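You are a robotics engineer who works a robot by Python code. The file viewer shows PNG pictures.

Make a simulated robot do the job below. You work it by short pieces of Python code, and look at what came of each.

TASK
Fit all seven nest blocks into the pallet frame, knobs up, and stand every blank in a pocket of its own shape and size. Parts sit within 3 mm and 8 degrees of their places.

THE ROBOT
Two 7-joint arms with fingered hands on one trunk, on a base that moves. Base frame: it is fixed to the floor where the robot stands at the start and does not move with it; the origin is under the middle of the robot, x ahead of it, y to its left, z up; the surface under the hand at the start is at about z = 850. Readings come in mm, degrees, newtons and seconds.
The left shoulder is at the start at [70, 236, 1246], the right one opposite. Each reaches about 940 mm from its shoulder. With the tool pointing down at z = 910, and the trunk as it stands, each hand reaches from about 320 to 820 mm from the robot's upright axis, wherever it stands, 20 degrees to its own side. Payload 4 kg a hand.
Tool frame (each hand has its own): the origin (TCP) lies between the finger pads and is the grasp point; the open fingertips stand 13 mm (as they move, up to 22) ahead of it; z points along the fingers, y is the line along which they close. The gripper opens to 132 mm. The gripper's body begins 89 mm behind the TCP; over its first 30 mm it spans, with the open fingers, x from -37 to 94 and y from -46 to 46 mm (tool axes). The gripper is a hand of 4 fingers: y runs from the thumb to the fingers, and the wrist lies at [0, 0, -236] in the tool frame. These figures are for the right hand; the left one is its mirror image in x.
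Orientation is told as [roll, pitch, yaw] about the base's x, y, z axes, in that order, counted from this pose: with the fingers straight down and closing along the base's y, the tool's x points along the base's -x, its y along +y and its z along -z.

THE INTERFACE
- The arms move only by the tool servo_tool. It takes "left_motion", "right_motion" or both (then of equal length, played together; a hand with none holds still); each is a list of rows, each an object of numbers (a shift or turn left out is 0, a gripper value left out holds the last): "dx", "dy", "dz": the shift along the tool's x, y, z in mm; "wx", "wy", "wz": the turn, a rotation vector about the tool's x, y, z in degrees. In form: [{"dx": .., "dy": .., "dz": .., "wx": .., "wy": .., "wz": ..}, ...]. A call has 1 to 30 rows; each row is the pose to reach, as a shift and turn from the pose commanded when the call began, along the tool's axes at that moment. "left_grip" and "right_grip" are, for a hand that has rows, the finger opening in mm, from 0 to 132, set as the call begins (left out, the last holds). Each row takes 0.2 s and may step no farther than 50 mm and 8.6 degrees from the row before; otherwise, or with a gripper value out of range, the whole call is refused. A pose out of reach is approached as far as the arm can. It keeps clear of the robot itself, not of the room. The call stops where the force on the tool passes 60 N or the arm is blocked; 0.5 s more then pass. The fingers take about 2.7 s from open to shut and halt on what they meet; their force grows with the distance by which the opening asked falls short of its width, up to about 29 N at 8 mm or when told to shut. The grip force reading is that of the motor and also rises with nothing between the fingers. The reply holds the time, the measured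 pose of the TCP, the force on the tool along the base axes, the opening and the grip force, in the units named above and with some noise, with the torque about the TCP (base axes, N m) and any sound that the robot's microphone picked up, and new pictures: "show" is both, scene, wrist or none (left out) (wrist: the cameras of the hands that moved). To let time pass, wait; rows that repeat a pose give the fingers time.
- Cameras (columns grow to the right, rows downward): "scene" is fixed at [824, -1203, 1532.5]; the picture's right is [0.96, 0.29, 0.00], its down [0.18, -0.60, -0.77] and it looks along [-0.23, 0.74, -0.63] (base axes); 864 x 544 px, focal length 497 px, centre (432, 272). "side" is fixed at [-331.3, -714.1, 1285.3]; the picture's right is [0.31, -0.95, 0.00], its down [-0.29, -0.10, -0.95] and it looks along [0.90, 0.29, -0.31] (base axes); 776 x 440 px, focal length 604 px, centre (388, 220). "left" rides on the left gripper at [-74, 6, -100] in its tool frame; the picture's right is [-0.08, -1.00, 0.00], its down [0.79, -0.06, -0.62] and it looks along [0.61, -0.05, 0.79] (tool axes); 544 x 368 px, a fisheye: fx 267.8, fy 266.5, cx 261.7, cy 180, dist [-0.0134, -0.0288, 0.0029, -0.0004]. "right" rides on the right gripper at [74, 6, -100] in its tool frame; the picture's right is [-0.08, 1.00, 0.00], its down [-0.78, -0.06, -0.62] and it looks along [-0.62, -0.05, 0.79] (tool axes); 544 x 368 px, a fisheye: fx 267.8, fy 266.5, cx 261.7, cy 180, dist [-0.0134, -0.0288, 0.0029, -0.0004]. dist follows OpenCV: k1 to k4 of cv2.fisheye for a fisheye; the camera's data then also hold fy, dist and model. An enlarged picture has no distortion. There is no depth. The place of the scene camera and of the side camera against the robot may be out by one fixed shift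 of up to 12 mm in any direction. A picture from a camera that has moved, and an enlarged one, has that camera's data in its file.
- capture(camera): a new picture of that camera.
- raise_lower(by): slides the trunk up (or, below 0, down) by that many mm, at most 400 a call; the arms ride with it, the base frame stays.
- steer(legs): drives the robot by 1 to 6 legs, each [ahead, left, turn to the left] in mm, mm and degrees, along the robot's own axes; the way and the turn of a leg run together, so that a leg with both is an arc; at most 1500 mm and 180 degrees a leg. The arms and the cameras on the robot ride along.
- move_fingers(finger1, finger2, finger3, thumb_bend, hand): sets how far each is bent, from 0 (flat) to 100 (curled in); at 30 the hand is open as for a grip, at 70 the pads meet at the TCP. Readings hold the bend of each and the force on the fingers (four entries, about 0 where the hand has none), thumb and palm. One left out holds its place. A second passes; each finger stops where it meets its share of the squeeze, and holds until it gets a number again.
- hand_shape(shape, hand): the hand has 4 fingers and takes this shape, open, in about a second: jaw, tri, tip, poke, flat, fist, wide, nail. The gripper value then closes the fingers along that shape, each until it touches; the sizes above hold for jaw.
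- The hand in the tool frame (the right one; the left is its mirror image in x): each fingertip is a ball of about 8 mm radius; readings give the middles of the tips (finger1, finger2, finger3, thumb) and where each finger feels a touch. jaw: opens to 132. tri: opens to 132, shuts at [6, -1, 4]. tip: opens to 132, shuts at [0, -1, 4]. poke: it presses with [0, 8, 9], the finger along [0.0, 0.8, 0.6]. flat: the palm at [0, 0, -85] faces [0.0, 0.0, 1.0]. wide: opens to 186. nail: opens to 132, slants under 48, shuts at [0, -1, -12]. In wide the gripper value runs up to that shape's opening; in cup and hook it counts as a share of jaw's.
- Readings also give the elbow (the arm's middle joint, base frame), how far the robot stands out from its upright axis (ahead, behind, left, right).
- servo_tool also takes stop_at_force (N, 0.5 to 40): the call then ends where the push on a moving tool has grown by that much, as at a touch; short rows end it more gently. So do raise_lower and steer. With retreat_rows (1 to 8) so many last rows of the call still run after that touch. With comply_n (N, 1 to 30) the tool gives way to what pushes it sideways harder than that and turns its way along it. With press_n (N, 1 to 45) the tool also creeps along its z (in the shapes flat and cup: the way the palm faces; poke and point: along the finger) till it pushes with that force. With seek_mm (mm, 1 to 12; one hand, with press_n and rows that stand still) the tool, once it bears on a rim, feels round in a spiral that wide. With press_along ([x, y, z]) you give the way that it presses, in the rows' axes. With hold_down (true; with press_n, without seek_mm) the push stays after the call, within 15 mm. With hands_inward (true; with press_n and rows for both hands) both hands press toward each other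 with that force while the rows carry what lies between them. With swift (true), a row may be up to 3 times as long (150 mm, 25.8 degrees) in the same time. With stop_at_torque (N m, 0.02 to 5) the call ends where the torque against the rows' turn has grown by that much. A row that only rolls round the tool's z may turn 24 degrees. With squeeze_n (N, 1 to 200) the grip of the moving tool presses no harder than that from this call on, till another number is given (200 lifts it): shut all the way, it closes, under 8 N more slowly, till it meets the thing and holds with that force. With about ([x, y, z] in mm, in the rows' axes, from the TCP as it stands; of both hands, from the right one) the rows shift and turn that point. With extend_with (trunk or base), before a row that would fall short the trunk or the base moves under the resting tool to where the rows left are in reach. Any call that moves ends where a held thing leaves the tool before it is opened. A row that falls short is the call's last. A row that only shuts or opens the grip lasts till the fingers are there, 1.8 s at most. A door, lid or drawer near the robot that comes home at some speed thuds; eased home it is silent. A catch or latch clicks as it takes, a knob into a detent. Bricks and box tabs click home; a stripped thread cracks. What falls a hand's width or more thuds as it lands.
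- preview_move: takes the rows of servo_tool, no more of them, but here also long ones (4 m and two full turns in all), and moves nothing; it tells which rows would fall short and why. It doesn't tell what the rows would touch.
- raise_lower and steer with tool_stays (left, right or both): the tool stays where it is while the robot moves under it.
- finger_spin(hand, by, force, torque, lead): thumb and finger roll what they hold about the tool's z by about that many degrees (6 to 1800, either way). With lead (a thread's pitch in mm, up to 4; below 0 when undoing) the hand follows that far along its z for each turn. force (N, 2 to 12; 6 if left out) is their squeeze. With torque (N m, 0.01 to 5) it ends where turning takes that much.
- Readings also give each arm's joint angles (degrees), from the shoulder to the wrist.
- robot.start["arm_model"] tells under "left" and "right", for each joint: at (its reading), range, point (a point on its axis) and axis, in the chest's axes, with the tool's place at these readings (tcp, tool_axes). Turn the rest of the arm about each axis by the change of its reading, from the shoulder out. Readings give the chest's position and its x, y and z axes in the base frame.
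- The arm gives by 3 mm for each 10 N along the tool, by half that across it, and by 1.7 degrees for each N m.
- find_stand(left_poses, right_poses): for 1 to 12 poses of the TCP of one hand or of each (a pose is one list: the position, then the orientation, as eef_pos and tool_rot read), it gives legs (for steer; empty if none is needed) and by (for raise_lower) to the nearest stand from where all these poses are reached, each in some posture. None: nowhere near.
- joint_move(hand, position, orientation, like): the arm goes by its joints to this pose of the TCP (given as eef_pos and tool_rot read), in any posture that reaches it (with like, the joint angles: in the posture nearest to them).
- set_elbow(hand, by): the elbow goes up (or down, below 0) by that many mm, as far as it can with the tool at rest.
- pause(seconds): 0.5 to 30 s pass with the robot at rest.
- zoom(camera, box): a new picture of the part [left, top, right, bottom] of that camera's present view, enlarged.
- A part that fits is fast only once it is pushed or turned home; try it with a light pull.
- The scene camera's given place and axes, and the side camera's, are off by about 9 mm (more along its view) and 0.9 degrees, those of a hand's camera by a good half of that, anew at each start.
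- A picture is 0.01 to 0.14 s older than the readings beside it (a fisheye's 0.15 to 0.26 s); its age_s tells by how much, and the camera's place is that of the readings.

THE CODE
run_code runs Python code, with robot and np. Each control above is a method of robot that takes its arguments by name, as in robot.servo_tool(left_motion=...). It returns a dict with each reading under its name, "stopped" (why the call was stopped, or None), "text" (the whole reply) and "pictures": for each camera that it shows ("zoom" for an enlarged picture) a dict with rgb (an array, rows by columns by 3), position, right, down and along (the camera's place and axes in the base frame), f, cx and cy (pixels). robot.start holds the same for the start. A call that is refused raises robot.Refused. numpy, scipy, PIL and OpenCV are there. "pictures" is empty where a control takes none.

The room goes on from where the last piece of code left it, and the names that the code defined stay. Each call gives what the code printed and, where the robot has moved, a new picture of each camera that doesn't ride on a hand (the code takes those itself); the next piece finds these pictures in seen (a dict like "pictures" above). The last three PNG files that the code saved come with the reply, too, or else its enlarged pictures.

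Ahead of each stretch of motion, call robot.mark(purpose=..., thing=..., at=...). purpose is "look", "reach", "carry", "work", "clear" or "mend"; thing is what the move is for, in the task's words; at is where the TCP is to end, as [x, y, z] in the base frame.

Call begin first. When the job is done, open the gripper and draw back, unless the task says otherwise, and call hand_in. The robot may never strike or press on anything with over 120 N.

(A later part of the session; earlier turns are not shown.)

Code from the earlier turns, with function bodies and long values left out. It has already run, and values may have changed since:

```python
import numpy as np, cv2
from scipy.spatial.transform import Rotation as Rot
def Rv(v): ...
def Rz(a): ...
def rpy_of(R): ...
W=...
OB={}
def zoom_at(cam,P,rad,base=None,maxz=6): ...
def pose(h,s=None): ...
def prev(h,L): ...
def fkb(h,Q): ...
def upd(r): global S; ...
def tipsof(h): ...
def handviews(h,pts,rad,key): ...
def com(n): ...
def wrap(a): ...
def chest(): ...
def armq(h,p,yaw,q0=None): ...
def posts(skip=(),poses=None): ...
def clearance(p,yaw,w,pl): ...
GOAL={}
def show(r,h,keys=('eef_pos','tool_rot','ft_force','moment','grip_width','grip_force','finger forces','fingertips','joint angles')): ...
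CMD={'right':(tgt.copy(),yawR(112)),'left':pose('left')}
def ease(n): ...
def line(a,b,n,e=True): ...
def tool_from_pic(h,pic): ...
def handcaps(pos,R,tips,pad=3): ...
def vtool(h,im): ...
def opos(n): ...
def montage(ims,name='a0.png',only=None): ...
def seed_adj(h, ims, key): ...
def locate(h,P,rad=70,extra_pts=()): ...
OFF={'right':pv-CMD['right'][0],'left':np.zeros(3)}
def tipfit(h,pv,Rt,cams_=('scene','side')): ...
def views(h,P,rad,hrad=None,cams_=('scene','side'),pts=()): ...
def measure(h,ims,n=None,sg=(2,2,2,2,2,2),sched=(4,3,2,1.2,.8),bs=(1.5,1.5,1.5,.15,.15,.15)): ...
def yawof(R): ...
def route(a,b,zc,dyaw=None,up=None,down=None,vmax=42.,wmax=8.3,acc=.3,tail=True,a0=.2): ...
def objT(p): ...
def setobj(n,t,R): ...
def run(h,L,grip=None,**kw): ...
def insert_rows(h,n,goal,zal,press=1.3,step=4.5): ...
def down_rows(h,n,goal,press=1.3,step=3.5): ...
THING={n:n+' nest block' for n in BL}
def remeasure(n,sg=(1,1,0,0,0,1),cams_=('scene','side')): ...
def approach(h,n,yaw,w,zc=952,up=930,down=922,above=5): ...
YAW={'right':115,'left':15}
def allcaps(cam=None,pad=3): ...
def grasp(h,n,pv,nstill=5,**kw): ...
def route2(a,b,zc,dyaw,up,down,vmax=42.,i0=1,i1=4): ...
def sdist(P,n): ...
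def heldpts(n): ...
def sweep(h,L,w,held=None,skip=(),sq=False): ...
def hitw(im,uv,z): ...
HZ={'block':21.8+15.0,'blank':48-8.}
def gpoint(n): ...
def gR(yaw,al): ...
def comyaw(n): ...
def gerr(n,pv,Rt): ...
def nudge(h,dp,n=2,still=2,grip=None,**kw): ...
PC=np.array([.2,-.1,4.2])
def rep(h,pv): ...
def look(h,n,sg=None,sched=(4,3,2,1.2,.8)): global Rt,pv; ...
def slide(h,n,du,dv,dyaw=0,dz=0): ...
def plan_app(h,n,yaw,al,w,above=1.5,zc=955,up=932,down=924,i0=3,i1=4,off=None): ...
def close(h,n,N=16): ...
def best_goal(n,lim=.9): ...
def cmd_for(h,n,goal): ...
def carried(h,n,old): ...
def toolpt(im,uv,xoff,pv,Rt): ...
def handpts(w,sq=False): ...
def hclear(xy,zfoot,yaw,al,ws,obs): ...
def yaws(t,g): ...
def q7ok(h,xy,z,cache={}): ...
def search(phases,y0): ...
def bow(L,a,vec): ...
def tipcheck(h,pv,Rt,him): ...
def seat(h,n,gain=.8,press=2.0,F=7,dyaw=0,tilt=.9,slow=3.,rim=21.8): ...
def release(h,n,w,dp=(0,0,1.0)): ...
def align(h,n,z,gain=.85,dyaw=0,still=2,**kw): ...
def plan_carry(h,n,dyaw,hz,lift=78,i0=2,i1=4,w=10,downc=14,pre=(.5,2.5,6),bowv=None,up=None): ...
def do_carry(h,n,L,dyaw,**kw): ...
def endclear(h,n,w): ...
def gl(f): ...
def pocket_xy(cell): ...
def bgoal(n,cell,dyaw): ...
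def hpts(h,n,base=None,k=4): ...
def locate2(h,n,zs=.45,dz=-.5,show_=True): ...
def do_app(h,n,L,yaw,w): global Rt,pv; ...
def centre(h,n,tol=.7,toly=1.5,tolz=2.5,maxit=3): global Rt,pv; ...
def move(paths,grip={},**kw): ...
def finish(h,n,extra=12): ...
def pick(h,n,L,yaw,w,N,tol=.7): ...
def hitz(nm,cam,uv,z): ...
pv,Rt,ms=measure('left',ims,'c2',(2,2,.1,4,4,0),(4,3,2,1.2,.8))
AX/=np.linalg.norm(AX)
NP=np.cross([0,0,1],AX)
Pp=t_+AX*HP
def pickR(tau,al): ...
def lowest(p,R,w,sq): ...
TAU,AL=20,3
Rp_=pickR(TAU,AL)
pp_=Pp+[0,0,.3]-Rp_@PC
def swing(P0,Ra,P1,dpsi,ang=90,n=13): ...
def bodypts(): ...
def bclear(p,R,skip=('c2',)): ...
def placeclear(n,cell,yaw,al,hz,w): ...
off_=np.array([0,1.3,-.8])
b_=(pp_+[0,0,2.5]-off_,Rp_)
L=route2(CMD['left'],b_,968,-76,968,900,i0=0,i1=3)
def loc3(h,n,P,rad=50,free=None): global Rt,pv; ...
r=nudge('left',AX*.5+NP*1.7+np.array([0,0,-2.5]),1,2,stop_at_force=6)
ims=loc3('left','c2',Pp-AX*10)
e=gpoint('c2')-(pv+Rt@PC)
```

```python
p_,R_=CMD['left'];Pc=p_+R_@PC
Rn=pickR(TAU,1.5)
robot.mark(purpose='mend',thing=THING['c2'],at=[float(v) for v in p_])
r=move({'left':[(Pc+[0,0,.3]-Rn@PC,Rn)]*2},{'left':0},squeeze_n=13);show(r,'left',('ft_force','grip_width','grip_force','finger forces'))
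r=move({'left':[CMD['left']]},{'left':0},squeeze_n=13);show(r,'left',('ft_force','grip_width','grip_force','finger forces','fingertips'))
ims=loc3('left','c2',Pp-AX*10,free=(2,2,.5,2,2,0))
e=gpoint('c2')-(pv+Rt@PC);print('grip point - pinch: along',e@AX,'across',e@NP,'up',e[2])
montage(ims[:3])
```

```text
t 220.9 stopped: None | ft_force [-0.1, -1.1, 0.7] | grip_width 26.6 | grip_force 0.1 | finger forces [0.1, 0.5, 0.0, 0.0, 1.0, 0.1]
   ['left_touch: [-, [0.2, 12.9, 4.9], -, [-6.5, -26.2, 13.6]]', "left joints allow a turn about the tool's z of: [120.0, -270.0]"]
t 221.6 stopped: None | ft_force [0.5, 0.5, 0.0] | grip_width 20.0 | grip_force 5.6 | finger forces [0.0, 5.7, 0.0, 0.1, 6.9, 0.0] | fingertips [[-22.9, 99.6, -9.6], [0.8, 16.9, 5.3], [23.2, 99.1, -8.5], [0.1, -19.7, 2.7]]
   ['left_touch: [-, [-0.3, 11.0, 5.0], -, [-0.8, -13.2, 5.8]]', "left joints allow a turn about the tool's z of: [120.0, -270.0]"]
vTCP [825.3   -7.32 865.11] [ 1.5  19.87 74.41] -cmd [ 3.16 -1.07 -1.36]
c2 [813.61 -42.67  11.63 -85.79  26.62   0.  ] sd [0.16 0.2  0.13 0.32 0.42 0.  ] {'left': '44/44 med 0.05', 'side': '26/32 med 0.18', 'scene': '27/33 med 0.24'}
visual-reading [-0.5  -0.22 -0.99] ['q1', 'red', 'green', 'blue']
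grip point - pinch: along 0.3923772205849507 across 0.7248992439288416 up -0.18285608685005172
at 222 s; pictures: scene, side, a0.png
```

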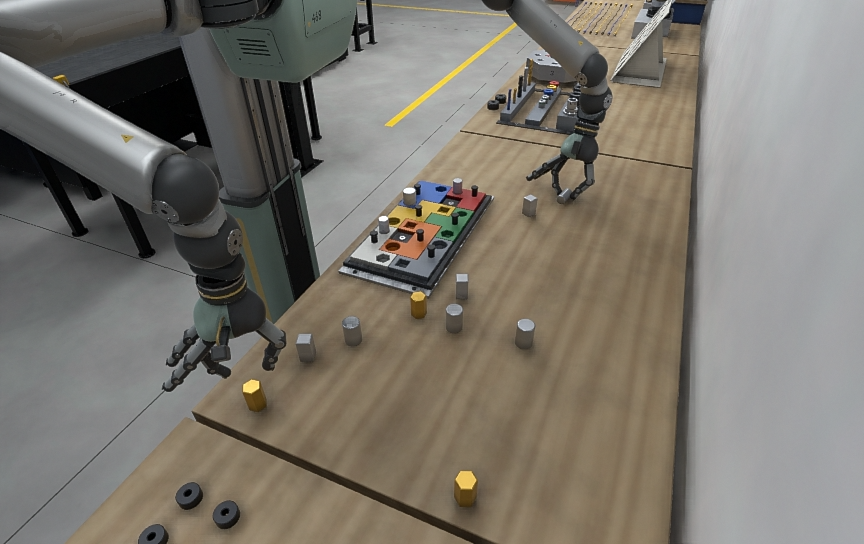

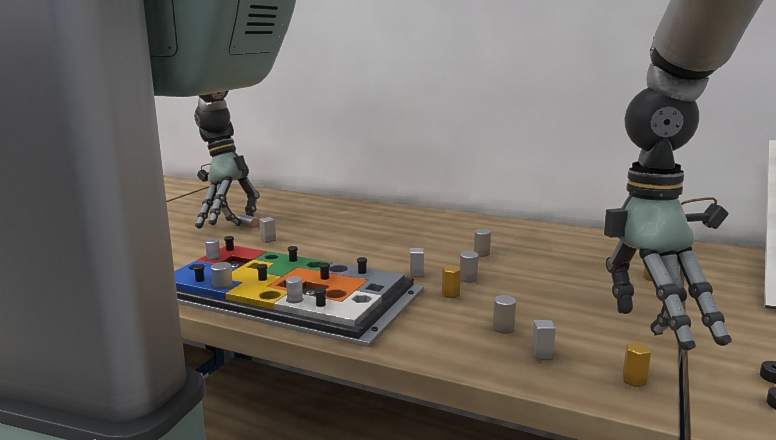

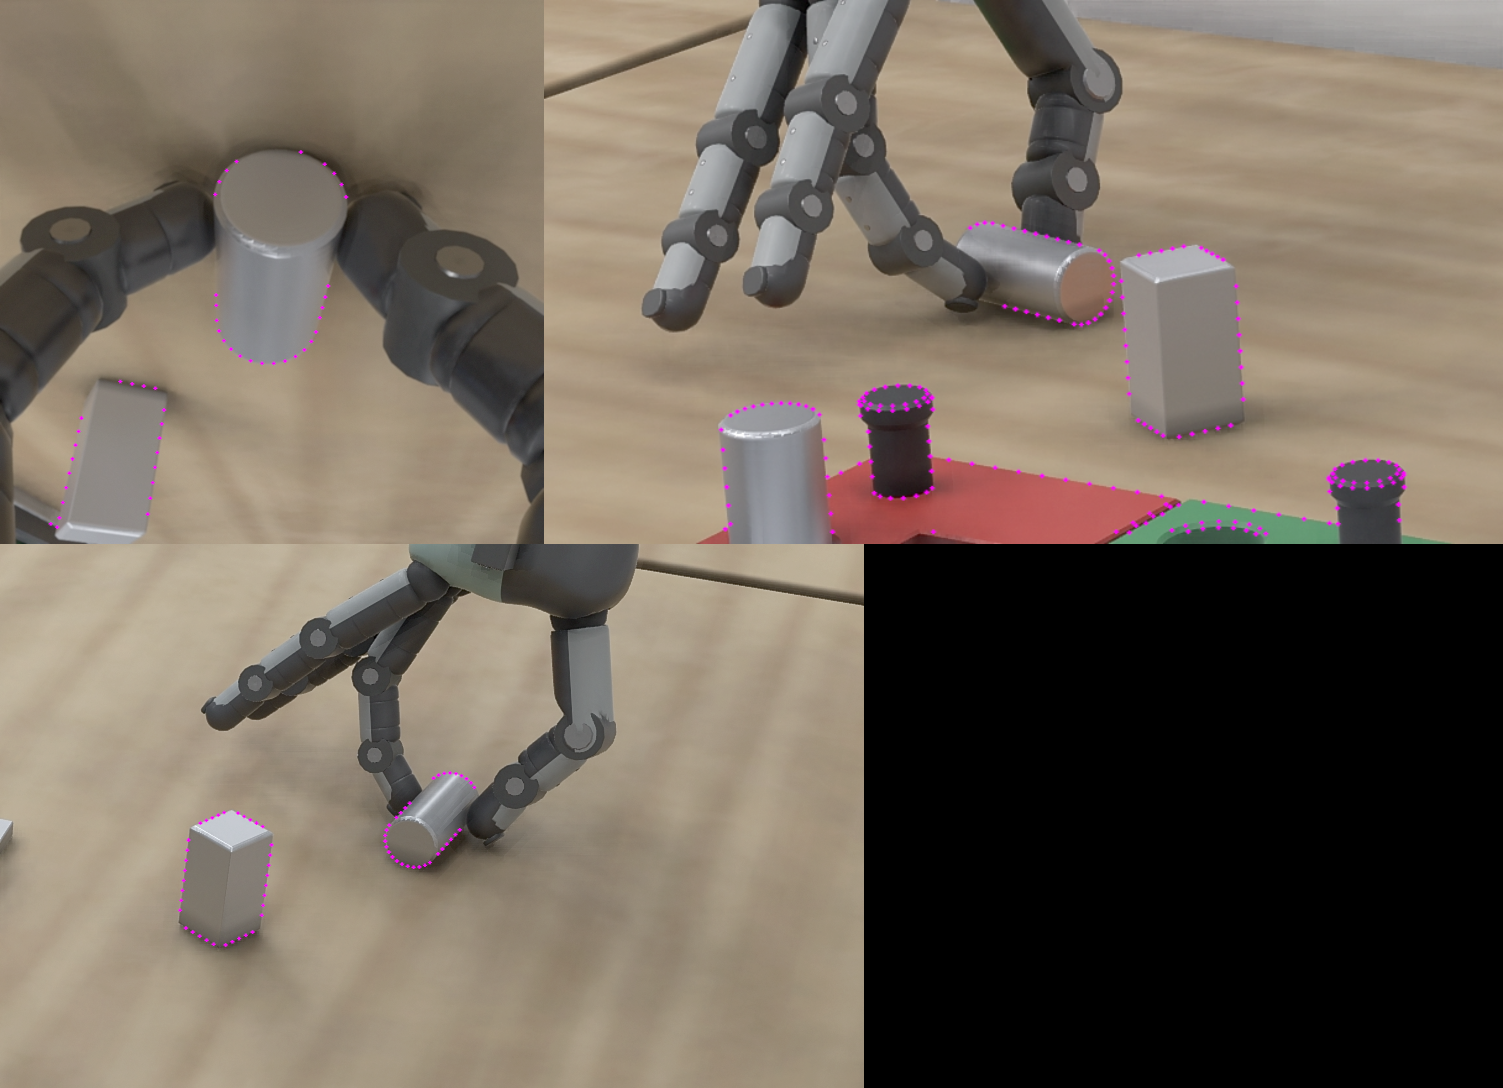

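```python
p_,Ra_=CMD['left'];P0=p_+Ra_@PC
off_=OFF['left'].copy()
P1=np.array([845,15,849.3+47])-np.array([1.8,0,-1.0])
def swing2(ang,dpsi,n):
    out=[(p_+[0,0,.3],Ra_),(p_+[0,0,1.8],Ra_),(p_+[0,0,6],Ra_)]
    w=np.ones(n);w[0]=w[-1]=.45;w[1]=w[-2]=.85;f=np.cumsum(w)/w.sum()
    for i,s in enumerate(f):
        R=Rz(dpsi*s)@Rv(-NP*ang*s)@Ra_;P=P0+(P1-P0)*s;u=min(1,(i+1)/5);P[2]=P0[2]+6+(P1[2]-P0[2]-6)*np.sin(u*np.pi/2)
        out.append((P-R@PC,R))
    return out+[out[-1]]
L=swing2(66,-58,12)
pr=CMD['left']
for x_ in L:
    print(np.round(x_[0],1),np.round(rpy_of(x_[1]),1),round(np.linalg.norm(Rot.from_matrix(x_[1]@pr[1].T).as_rotvec(degrees=True)),1),bclear(*x_));pr=x_
print(prev('left',L))
```

```text
[822.1  -6.2 866.8] [ 1.6 20.  74.1] 0.0 [(-1.1, 'table'), (63.7, 'q1'), (81.3, 'frame')]
[822.1  -6.2 868.3] [ 1.6 20.  74.1] 0.0 [(0.4, 'table'), (63.7, 'q1'), (81.4, 'frame')]
[822.1  -6.2 872.5] [ 1.6 20.  74.1] 0.0 [(4.6, 'table'), (63.7, 'q1'), (81.7, 'frame')]
[823.1  -5.5 881.4] [ 1.6 17.2 71.6] 3.7 [(14.5, 'table'), (67.7, 'q1'), (83.3, 'frame')]
[824.7  -4.  889.5] [ 1.5 11.9 67. ] 7.0 [(24.6, 'table'), (75.6, 'q1'), (91.7, 'frame')]
[826.6  -2.3 896. ] [ 1.5  5.7 61.5] 8.3 [(30.8, 'table'), (85.6, 'q1'), (101.8, 'frame')]
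[828.5  -0.6 900.1] [ 1.4 -0.6 56. ] 8.3 [(34.8, 'table'), (96.0, 'q1'), (111.6, 'frame')]
[830.2   1.2 901.5] [ 1.3 -6.8 50.5] 8.3 [(36.3, 'table'), (104.5, 'q1'), (120.5, 'frame')]
[831.9   3.1 901.4] [  1.3 -13.   45.1] 8.3 [(35.8, 'table'), (106.3, 'q1'), (126.3, 'frame')]
[833.5   5.  901.3] [  1.2 -19.2  39.6] 8.3 [(33.3, 'table'), (96.5, 'q1'), (129.5, 'frame')]
[835.1   7.  901.2] [  1.2 -25.5  34.2] 8.3 [(30.8, 'table'), (87.2, 'q1'), (132.3, 'frame')]
[836.7   9.1 901. ] [  1.1 -31.7  28.7] 8.3 [(28.5, 'table'), (78.6, 'q1'), (129.7, 'frame')]
[838.3  11.3 900.7] [  1.  -37.9  23.3] 8.3 [(26.2, 'table'), (71.2, 'q1'), (124.5, 'frame')]
[839.7  13.2 900.5] [  0.9 -43.2  18.7] 7.0 [(24.5, 'table'), (66.0, 'q1'), (124.8, 'frame')]
[840.4  14.2 900.4] [  0.9 -46.   16.3] 3.7 [(23.6, 'table'), (63.9, 'q1'), (118.4, 'frame')]
[840.4  14.2 900.4] [  0.9 -46.   16.3] 0.0 [(23.6, 'table'), (63.9, 'q1'), (118.4, 'frame')]
every row is in reach
left fingertips at the last pose, as now bent (base frame): [[818.0, 113.0, 925.0], [837.0, 32.0, 898.0], [789.0, 103.0, 891.0], [847.0, -4.0, 899.0]]
at 222 s; pictures: scene, side
```

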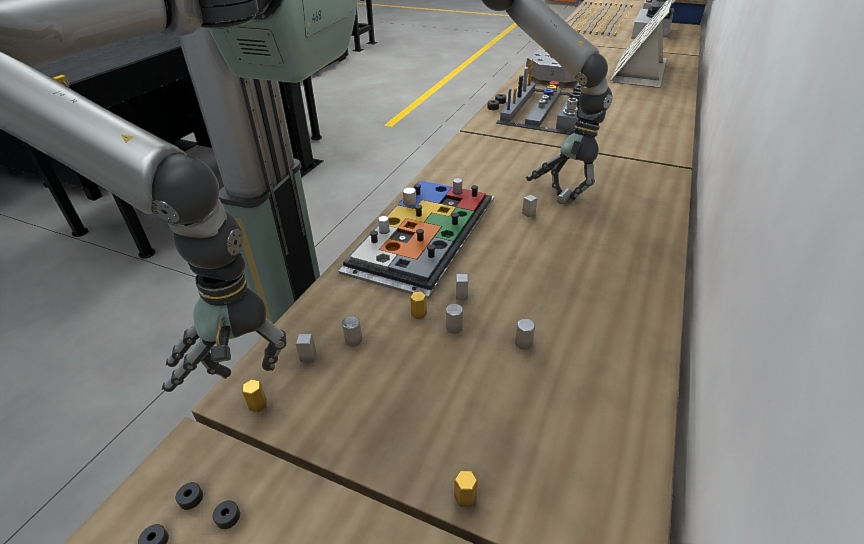

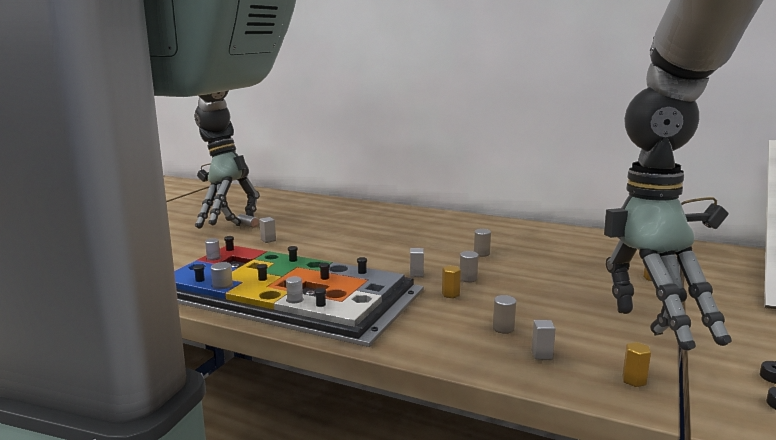

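```python
robot.mark(purpose='mend',thing=THING['c2'],at=[float(v) for v in L[-1][0]])
old=CMD['left'];r=run('left',L);show(r,'left',('eef_pos','tool_rot','ft_force','grip_width','finger forces','joint angles','elbow'))
carried('left','c2',old);print(W['p_c2'])
Pn=CMD['left'][0]+OFF['left']
ims=views('left',Pn+[0,0,-15],50,60)
montage(ims)
```

```text
t 225.3 stopped: None | eef_pos [842.4, 14.3, 900.0] | tool_rot [0.7, -46.1, 16.6] | ft_force [-0.2, 0.4, -1.3] | grip_width 18.4 | finger forces [0.0, 11.0, 0.0, 0.1, 11.0, 0.0] | joint angles [81.8, 36.2, -130.5, 93.7, -25.4, -52.8, -117.8] | elbow [560.7, 157.6, 1336.7]
   ['left_touch: [-, [-0.4, 11.3, 5.4], -, [0.1, -11.6, 3.1]]', "left joints allow a turn about the tool's z of: [70.0, -360.0]"]
[832.36  11.28  14.    -5.61  23.16 -57.38]
at 225 s; pictures: scene, side, a0.png
```

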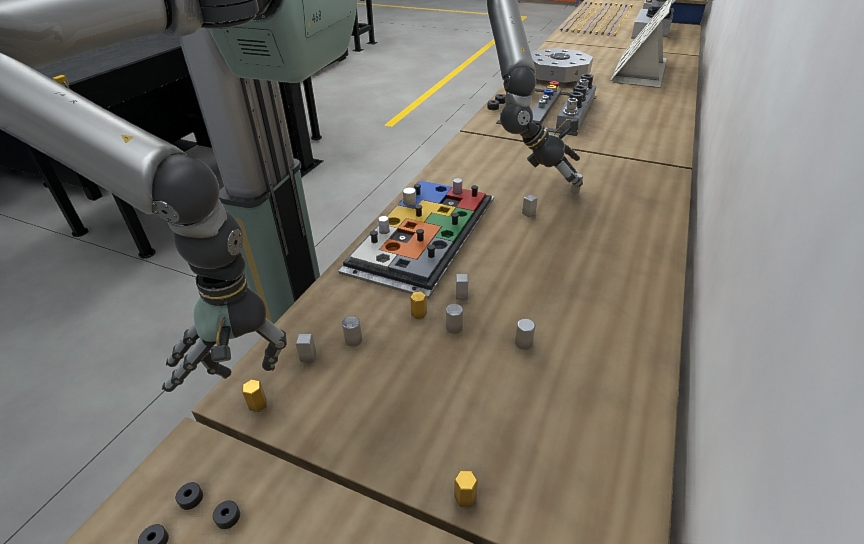

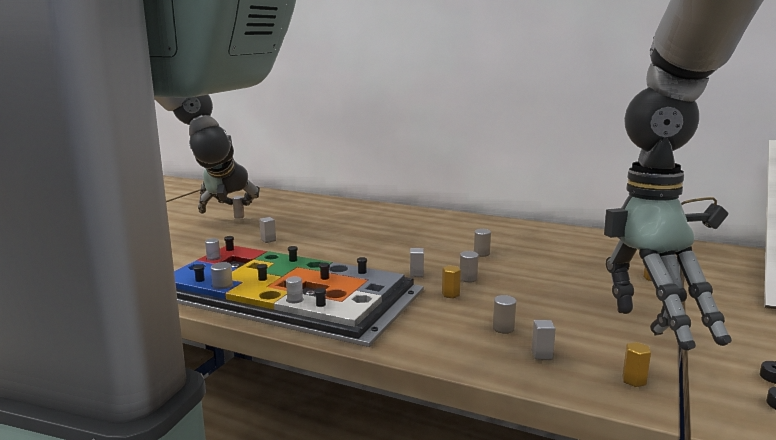

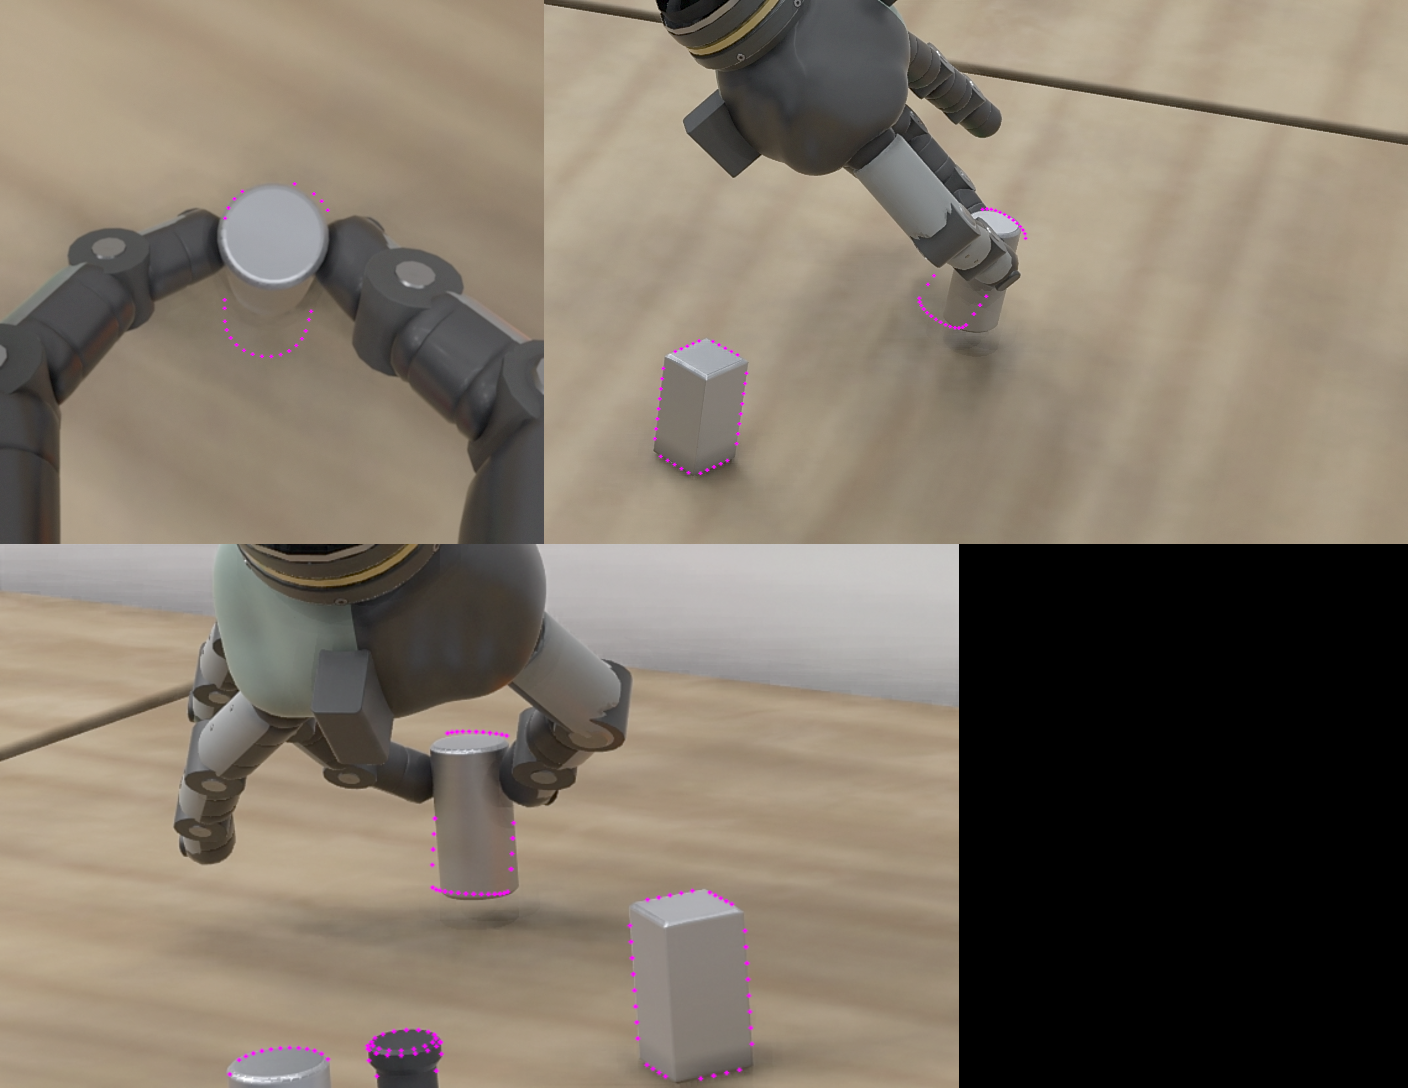

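```python
Pc=CMD['left'][0]+CMD['left'][1]@PC+np.array([1.5,0.3,-1])
W['p_c2']=np.r_[Pc[:2],Pc[2]-849.3-36.5,0,0,0]
ims=loc3('left','c2',Pc+[0,0,-10],free=(3,3,3,5,5,0))
ims=loc3('left','c2',Pc+[0,0,-10],free=(3,3,3,5,5,0))
def inpinch(h,n):
    t_,Rb_=objT(W['p_'+n]);q=pv+Rt@PC-t_;az=Rb_[:,2];lat=np.cross(Rt[:,1],az);lat/=np.linalg.norm(lat)
    print('pinch at',round(q@az,2),'above the foot; lateral',round(q@lat,2),'along the pinch',round(q@np.cross(az,lat),2),'tilt',W['p_'+n][3:5])
inpinch('left','c2')
montage(ims[:3])
```

```text
vTCP [842.56  15.1  900.43] [  0.43 -46.3   16.75] -cmd [2.14 0.87 0.07]
c2 [845.14  15.72   9.52  -1.31   1.31   0.  ] sd [0.19 0.22 0.12 0.43 0.45 0.  ] {'left': '21/21 med 0.07', 'side': '33/33 med 0.07', 'scene': '25/27 med 0.13'}
visual-reading [0.16 0.8  0.43] []
vTCP [842.56  15.07 900.44] [  0.43 -46.3   16.75] -cmd [2.13 0.84 0.08]
c2 [845.14  15.69   9.51  -1.45   1.38   0.  ] sd [0.19 0.22 0.12 0.42 0.44 0.  ] {'left': '21/21 med 0.08', 'side': '33/33 med 0.07', 'scene': '26/27 med 0.13'}
visual-reading [0.16 0.77 0.44] []
pinch at 38.57 above the foot; lateral -0.93 along the pinch -0.59 tilt [-1.45  1.38]
at 225 s; pictures: a0.png
```

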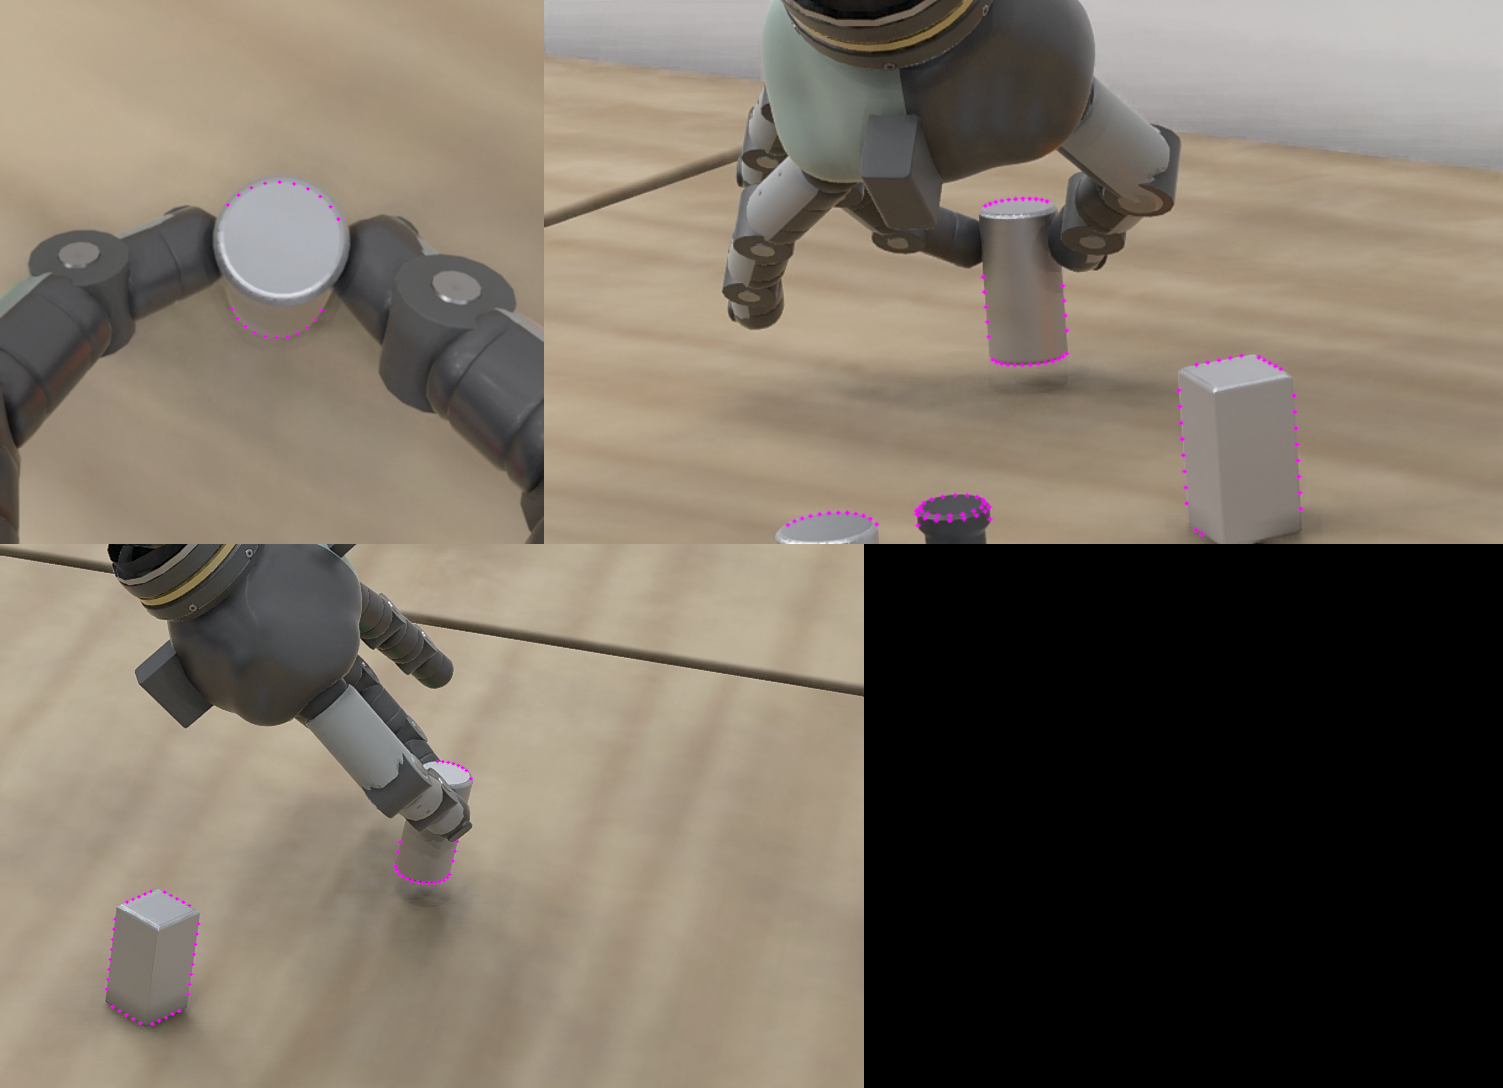

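```python
p_,Ra_=CMD['left']
L=[(p_+[0,0,-z],Ra_) for z in(3,6.5,8.7,9.8,10.5,10.5)]
robot.mark(purpose='mend',thing=THING['c2'],at=[float(v) for v in L[-1][0]])
r=run('left',L,stop_at_force=5);show(r,'left',('eef_pos','ft_force','grip_width','finger forces'))
W['p_c2'][2]=0.2
ims=loc3('left','c2',opos('c2')+[0,0,25],free=(2,2,2,3,3,0));inpinch('left','c2')
montage(ims[:3])
```

```text
t 226.8 stopped: None | eef_pos [843.3, 14.2, 890.1] | ft_force [-0.2, 0.5, -0.1] | grip_width 18.4 | finger forces [0.0, 11.0, 0.1, 0.1, 11.1, 0.1]
   ['left_touch: [-, [-0.7, 12.1, 5.0], -, [-0.1, -11.6, 3.5]]', "left joints allow a turn about the tool's z of: [70.0, -360.0]"]
vTCP [842.35  14.08 890.63] [  0.52 -46.16  16.77] -cmd [ 1.93 -0.14  0.77]
c2 [844.95  14.75   0.86  -0.94   0.91   0.  ] sd [0.2  0.23 0.14 0.41 0.41 0.  ] {'left': '20/23 med 0.07', 'side': '26/33 med 0.11', 'scene': '24/26 med 0.18'}
visual-reading [-0.95 -0.12  0.53] []
pinch at 37.42 above the foot; lateral -0.53 along the pinch -0.36 tilt [-0.94  0.91]
at 227 s; pictures: scene, side, a0.png
```

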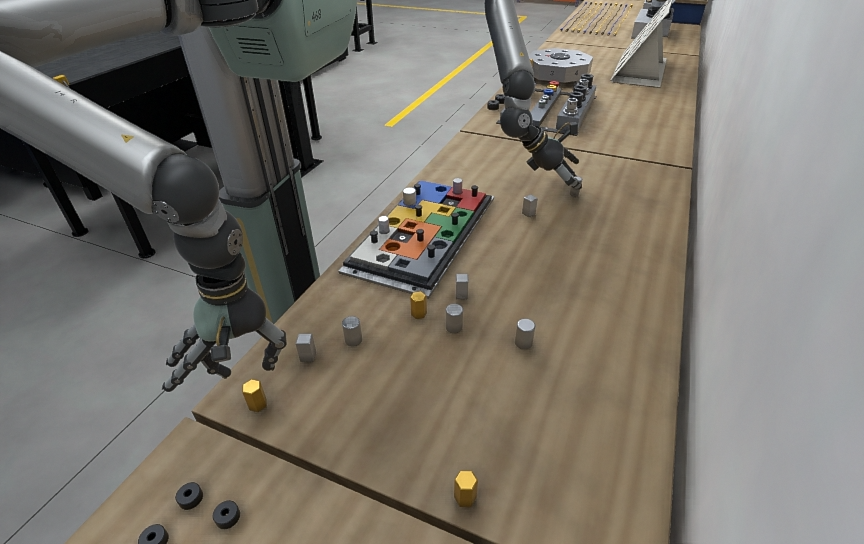

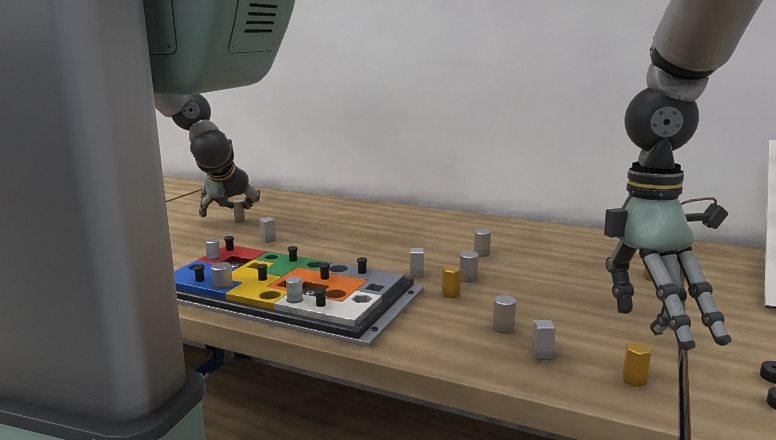

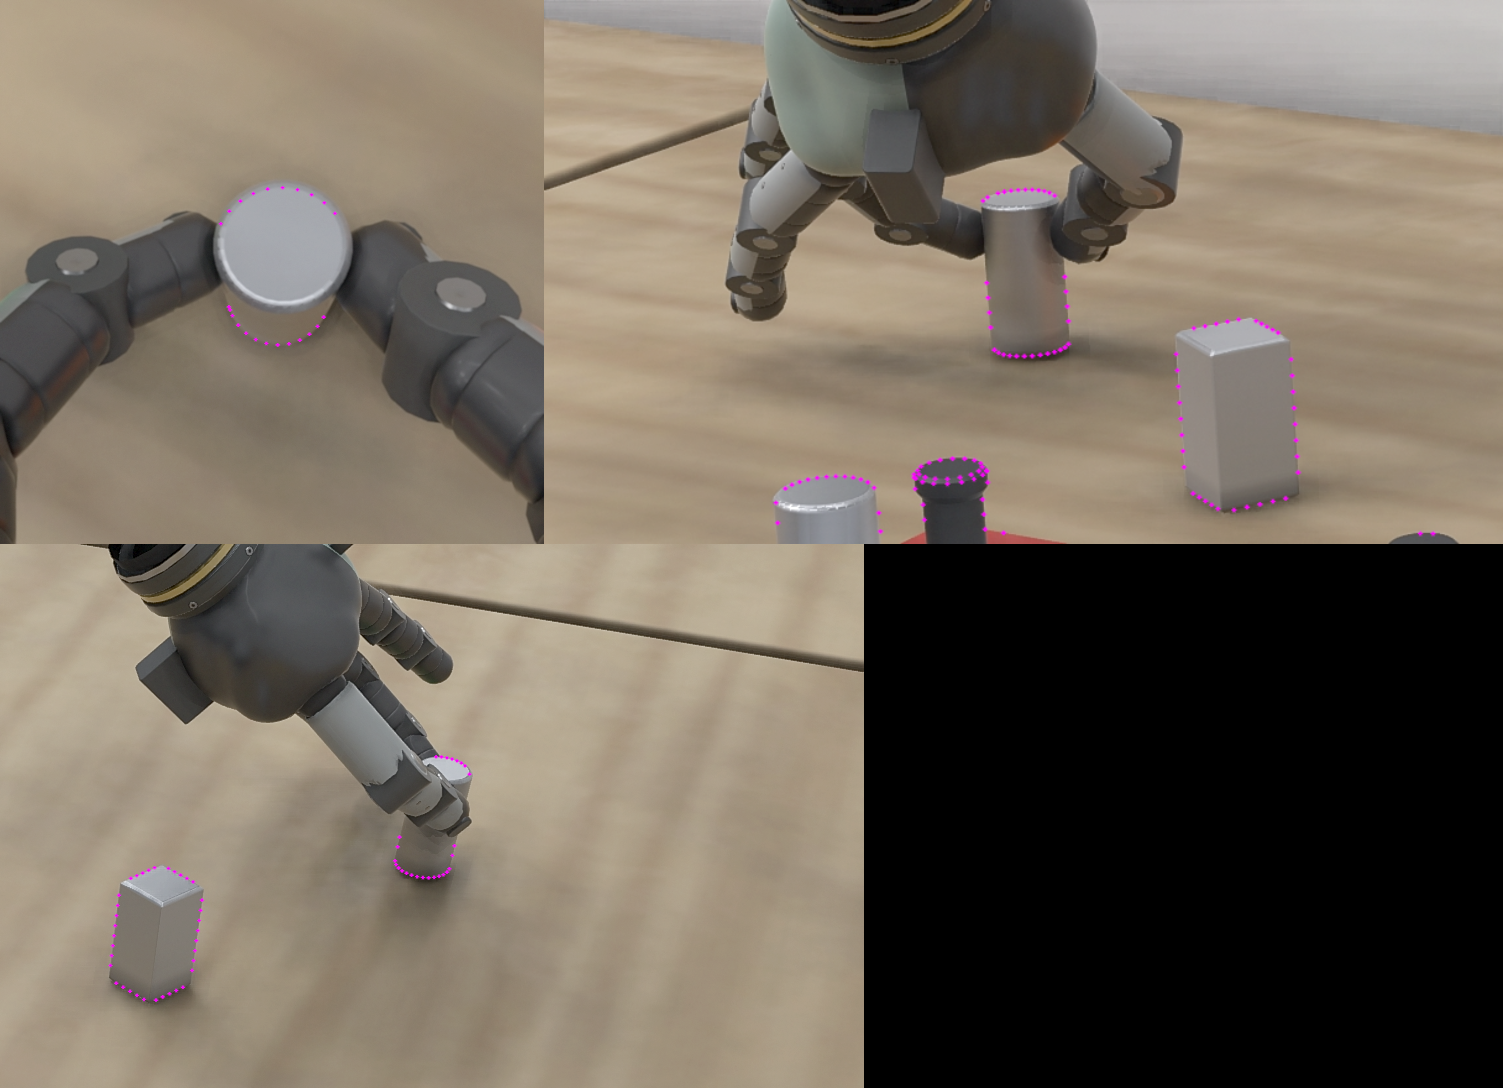

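```python
W['p_c2'][:]=[845.1,14.9,0,0,0,0]
p_,Ra_=CMD['left'];Pc=p_+Ra_@PC
Rb_=gR(67,3);Pe=gpoint('c2')+[0,0,-.3]-np.array([1.8,.3,-.3])
n_=10;w_=np.ones(n_);w_[0]=w_[-1]=.45;w_[1]=w_[-2]=.9;f_=np.cumsum(w_)/w_.sum()
dps=67-yawof(Ra_);tv=Rot.from_matrix((Rz(-dps)@Rb_)@Ra_.T).as_rotvec(degrees=True)
L=[(p_,Ra_)]*4
for s in f_:
    R=Rz(dps*s)@Rv(tv*s)@Ra_;L.append((Pc+(Pe-Pc)*s-R@PC,R))
L+=[L[-1]]
pr=CMD['left'];print([round(np.linalg.norm(Rot.from_matrix(b[1]@a[1].T).as_rotvec(degrees=True)),1) for a,b in zip([pr]+L,L)])
print(sweep('left',L,38),prev('left',L),[bclear(*x_)[0] for x_ in L[3::3]])
robot.mark(purpose='mend',thing=THING['c2'],at=[float(v) for v in L[-1][0]])
r=run('left',L,38);show(r,'left',('eef_pos','tool_rot','ft_force','grip_width','finger forces','joint angles'));YAW['left']=67
l=remeasure('c2',(2,2,0,0,0,0))
pv,Rt,ims=locate2('left','c2');print('in pinch',gerr('c2',pv,Rt))
montage(ims[:1]+l)
```

```text
[np.float64(0.0), np.float64(0.0), np.float64(0.0), np.float64(0.0), np.float64(3.6), np.float64(7.2), np.float64(7.9), np.float64(7.9), np.float64(7.9), np.float64(7.9), np.float64(7.9), np.float64(7.9), np.float64(7.2), np.float64(3.6), np.float64(0.0)]
[(6.3, 'c2', 'hand', 13)] every row is in reach
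left fingertips at the last pose, as now bent (base frame): [[776.0, 68.0, 892.0], [827.0, 21.0, 886.0], [762.0, 24.0, 891.0], [859.0, 7.0, 886.0]] [(13.1, 'table'), (17.4, 'table'), (23.8, 'table'), (23.8, 'table')]
t 231.2 stopped: None | eef_pos [844.8, 14.3, 890.6] | tool_rot [2.7, 0.1, 67.3] | ft_force [0.0, -0.5, -0.2] | grip_width 38.0 | finger forces [0.0, 0.1, 0.1, 0.0, 0.0, 0.1] | joint angles [71.6, 20.1, -90.9, 35.7, -74.2, -4.5, -97.4]
   ["left joints allow a turn about the tool's z of: [110.0, -360.0]"]
c2 now [844.73  14.57   0.     0.     0.     0.  ] vs goal [252.36 218.91 -15.7    0.     0.     2.16] {'scene': '34/44 med 0.12', 'side': '35/39 med 0.09'}
vTCP [845.28  14.81 889.63] [ 2.6  -0.06 67.16] -cmd [1.79 0.08 0.13] -reading [ 0.48  0.51 -0.97] sd [0.12 0.17 0.21] ['q1', 'red', 'green', 'blue'] {'left': '97/126 med 0.13'}
in pinch [0.24 0.31 0.15]
at 231 s; pictures: scene, side, a0.png
```

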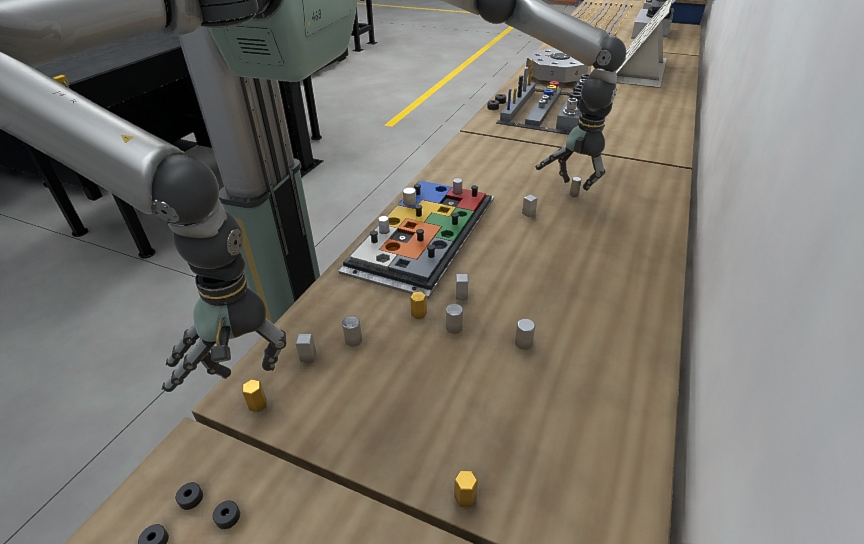

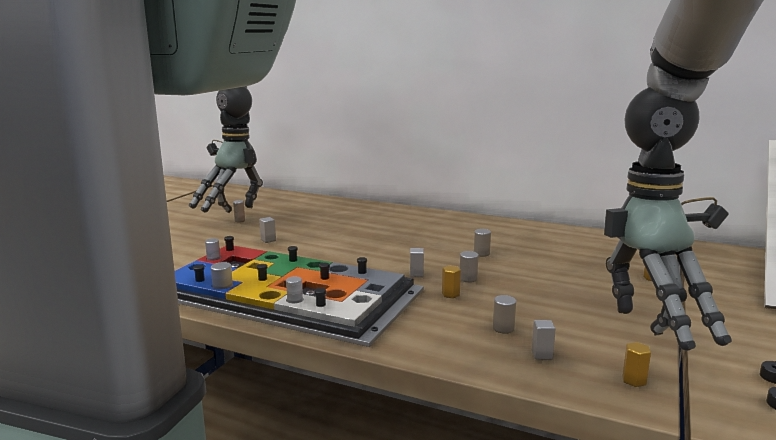

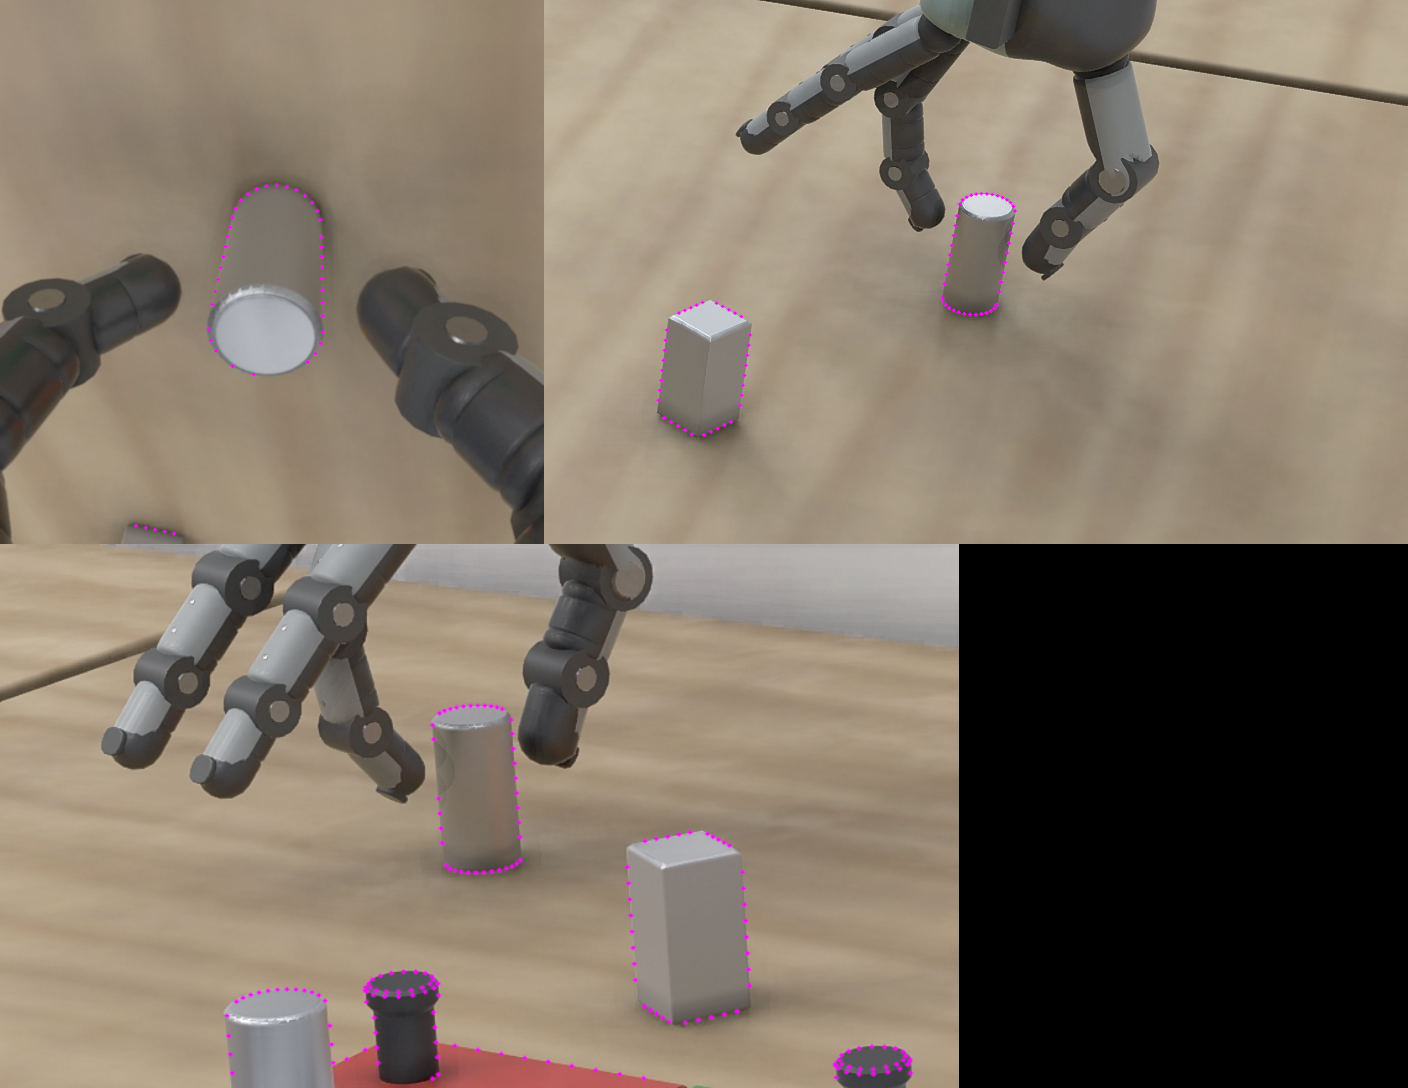

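```python
def plan_carry(h,n,dyaw,hz,lift=78,i0=2,i1=4,w=10,downc=14,pre=(.5,2.5,6),bowv=None,up=None,vmax=38):
    hov=GOAL[n]+[0,0,hz,0,0,0];b=cmd_for(h,n,hov);zc=CMD[h][0][2]+lift
    a=CMD[h];pre=[(a[0]+[0,0,z],a[1]) for z in pre]
    L=pre+route2(pre[-1] if pre else a,b,zc,dyaw,zc-18 if up is None else zc-up,b[0][2]+downc,i0=max(0,i0-len(pre)),i1=i1,vmax=vmax)
    if bowv is not None:L=bow(L,a,bowv)
    print('rows',len(L),'turn',round(dyaw),sweep(h,L,w,n,sq=True),prev(h,L[:30]).split('\n')[0]);return L
def plist(L):
    print(' '.join('(%.0f,%.0f,%.0f|%.0f)'%(*p_,yawof(R_)) for p_,R_ in L))
ims=close('left','c2',13);inpinch('left','c2')
W['p_c2'][2:5]=0; bgoal('c2',(3,5),0)
L=plan_carry('left','c2',0,18,lift=70,w=20,downc=18,up=40,vmax=34)
plist(L);endclear('left','c2',(20,36))
montage(ims)
```

```text
t 232.5 stopped: None | ft_force [0.2, 0.3, 0.7] | grip_width 19.8 | grip_force 13.1 | finger forces [0.0, 9.1, 0.1, 0.0, 9.3, 0.0] | fingertips [[-22.7, 97.9, -8.8], [-0.7, 16.9, 5.1], [23.1, 97.9, -9.0], [0.0, -18.4, 2.9]]
   ['left_touch: [-, [0.6, 12.2, 4.7], -, [-0.5, -11.8, 3.8]]', "left joints allow a turn about the tool's z of: [110.0, -360.0]"]
vTCP [845.53  15.6  890.2 ] [ 2.64 -0.06 67.28] -cmd [2.04 0.86 0.71]
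c2 [844.66  14.48  -0.15  -0.16   0.95   0.  ] sd [0.2  0.26 0.12 0.58 0.45 0.  ] {'left': '22/24 med 0.12', 'scene': '25/35 med 0.11', 'side': '28/34 med 0.19'}
in pinch [ 0.85 -0.28  0.85] reading-cmd [ 1.51 -0.24  0.6 ]
err (frame axes) [225.95 245.93 -15.85  -0.16   0.95   2.16]
pinch at 36.87 above the foot; lateral 0.84 along the pinch 0.25 tilt [-0.16  0.95]
rows 21 turn 0 [(4.0, 'green', 'held', 19), (12.8, 'yellow', 'held', 19), (13.0, 'red', 'held', 19), (17.9, 'frame', 'held', 19)] every row is in reach
(843,15,890|67) (843,15,892|67) (843,15,895|67) (843,15,903|67) (843,15,922|67) (835,7,949|67) (812,-12,959|67) (788,-34,959|67) (763,-55,959|67) (739,-76,959|67) (715,-97,959|67) (690,-118,959|67) (666,-139,959|67) (641,-161,959|67) (617,-182,959|67) (597,-199,953|67) (591,-204,938|67) (591,-204,928|67) (591,-204,924|67) (591,-204,923|67) (591,-204,923|67)
clearance at the end [[(11.1, 'green'), (12.3, 'yellow')], [(11.7, 'yellow'), (12.4, 'green')]]
at 232 s; pictures: scene, side, a0.png
```

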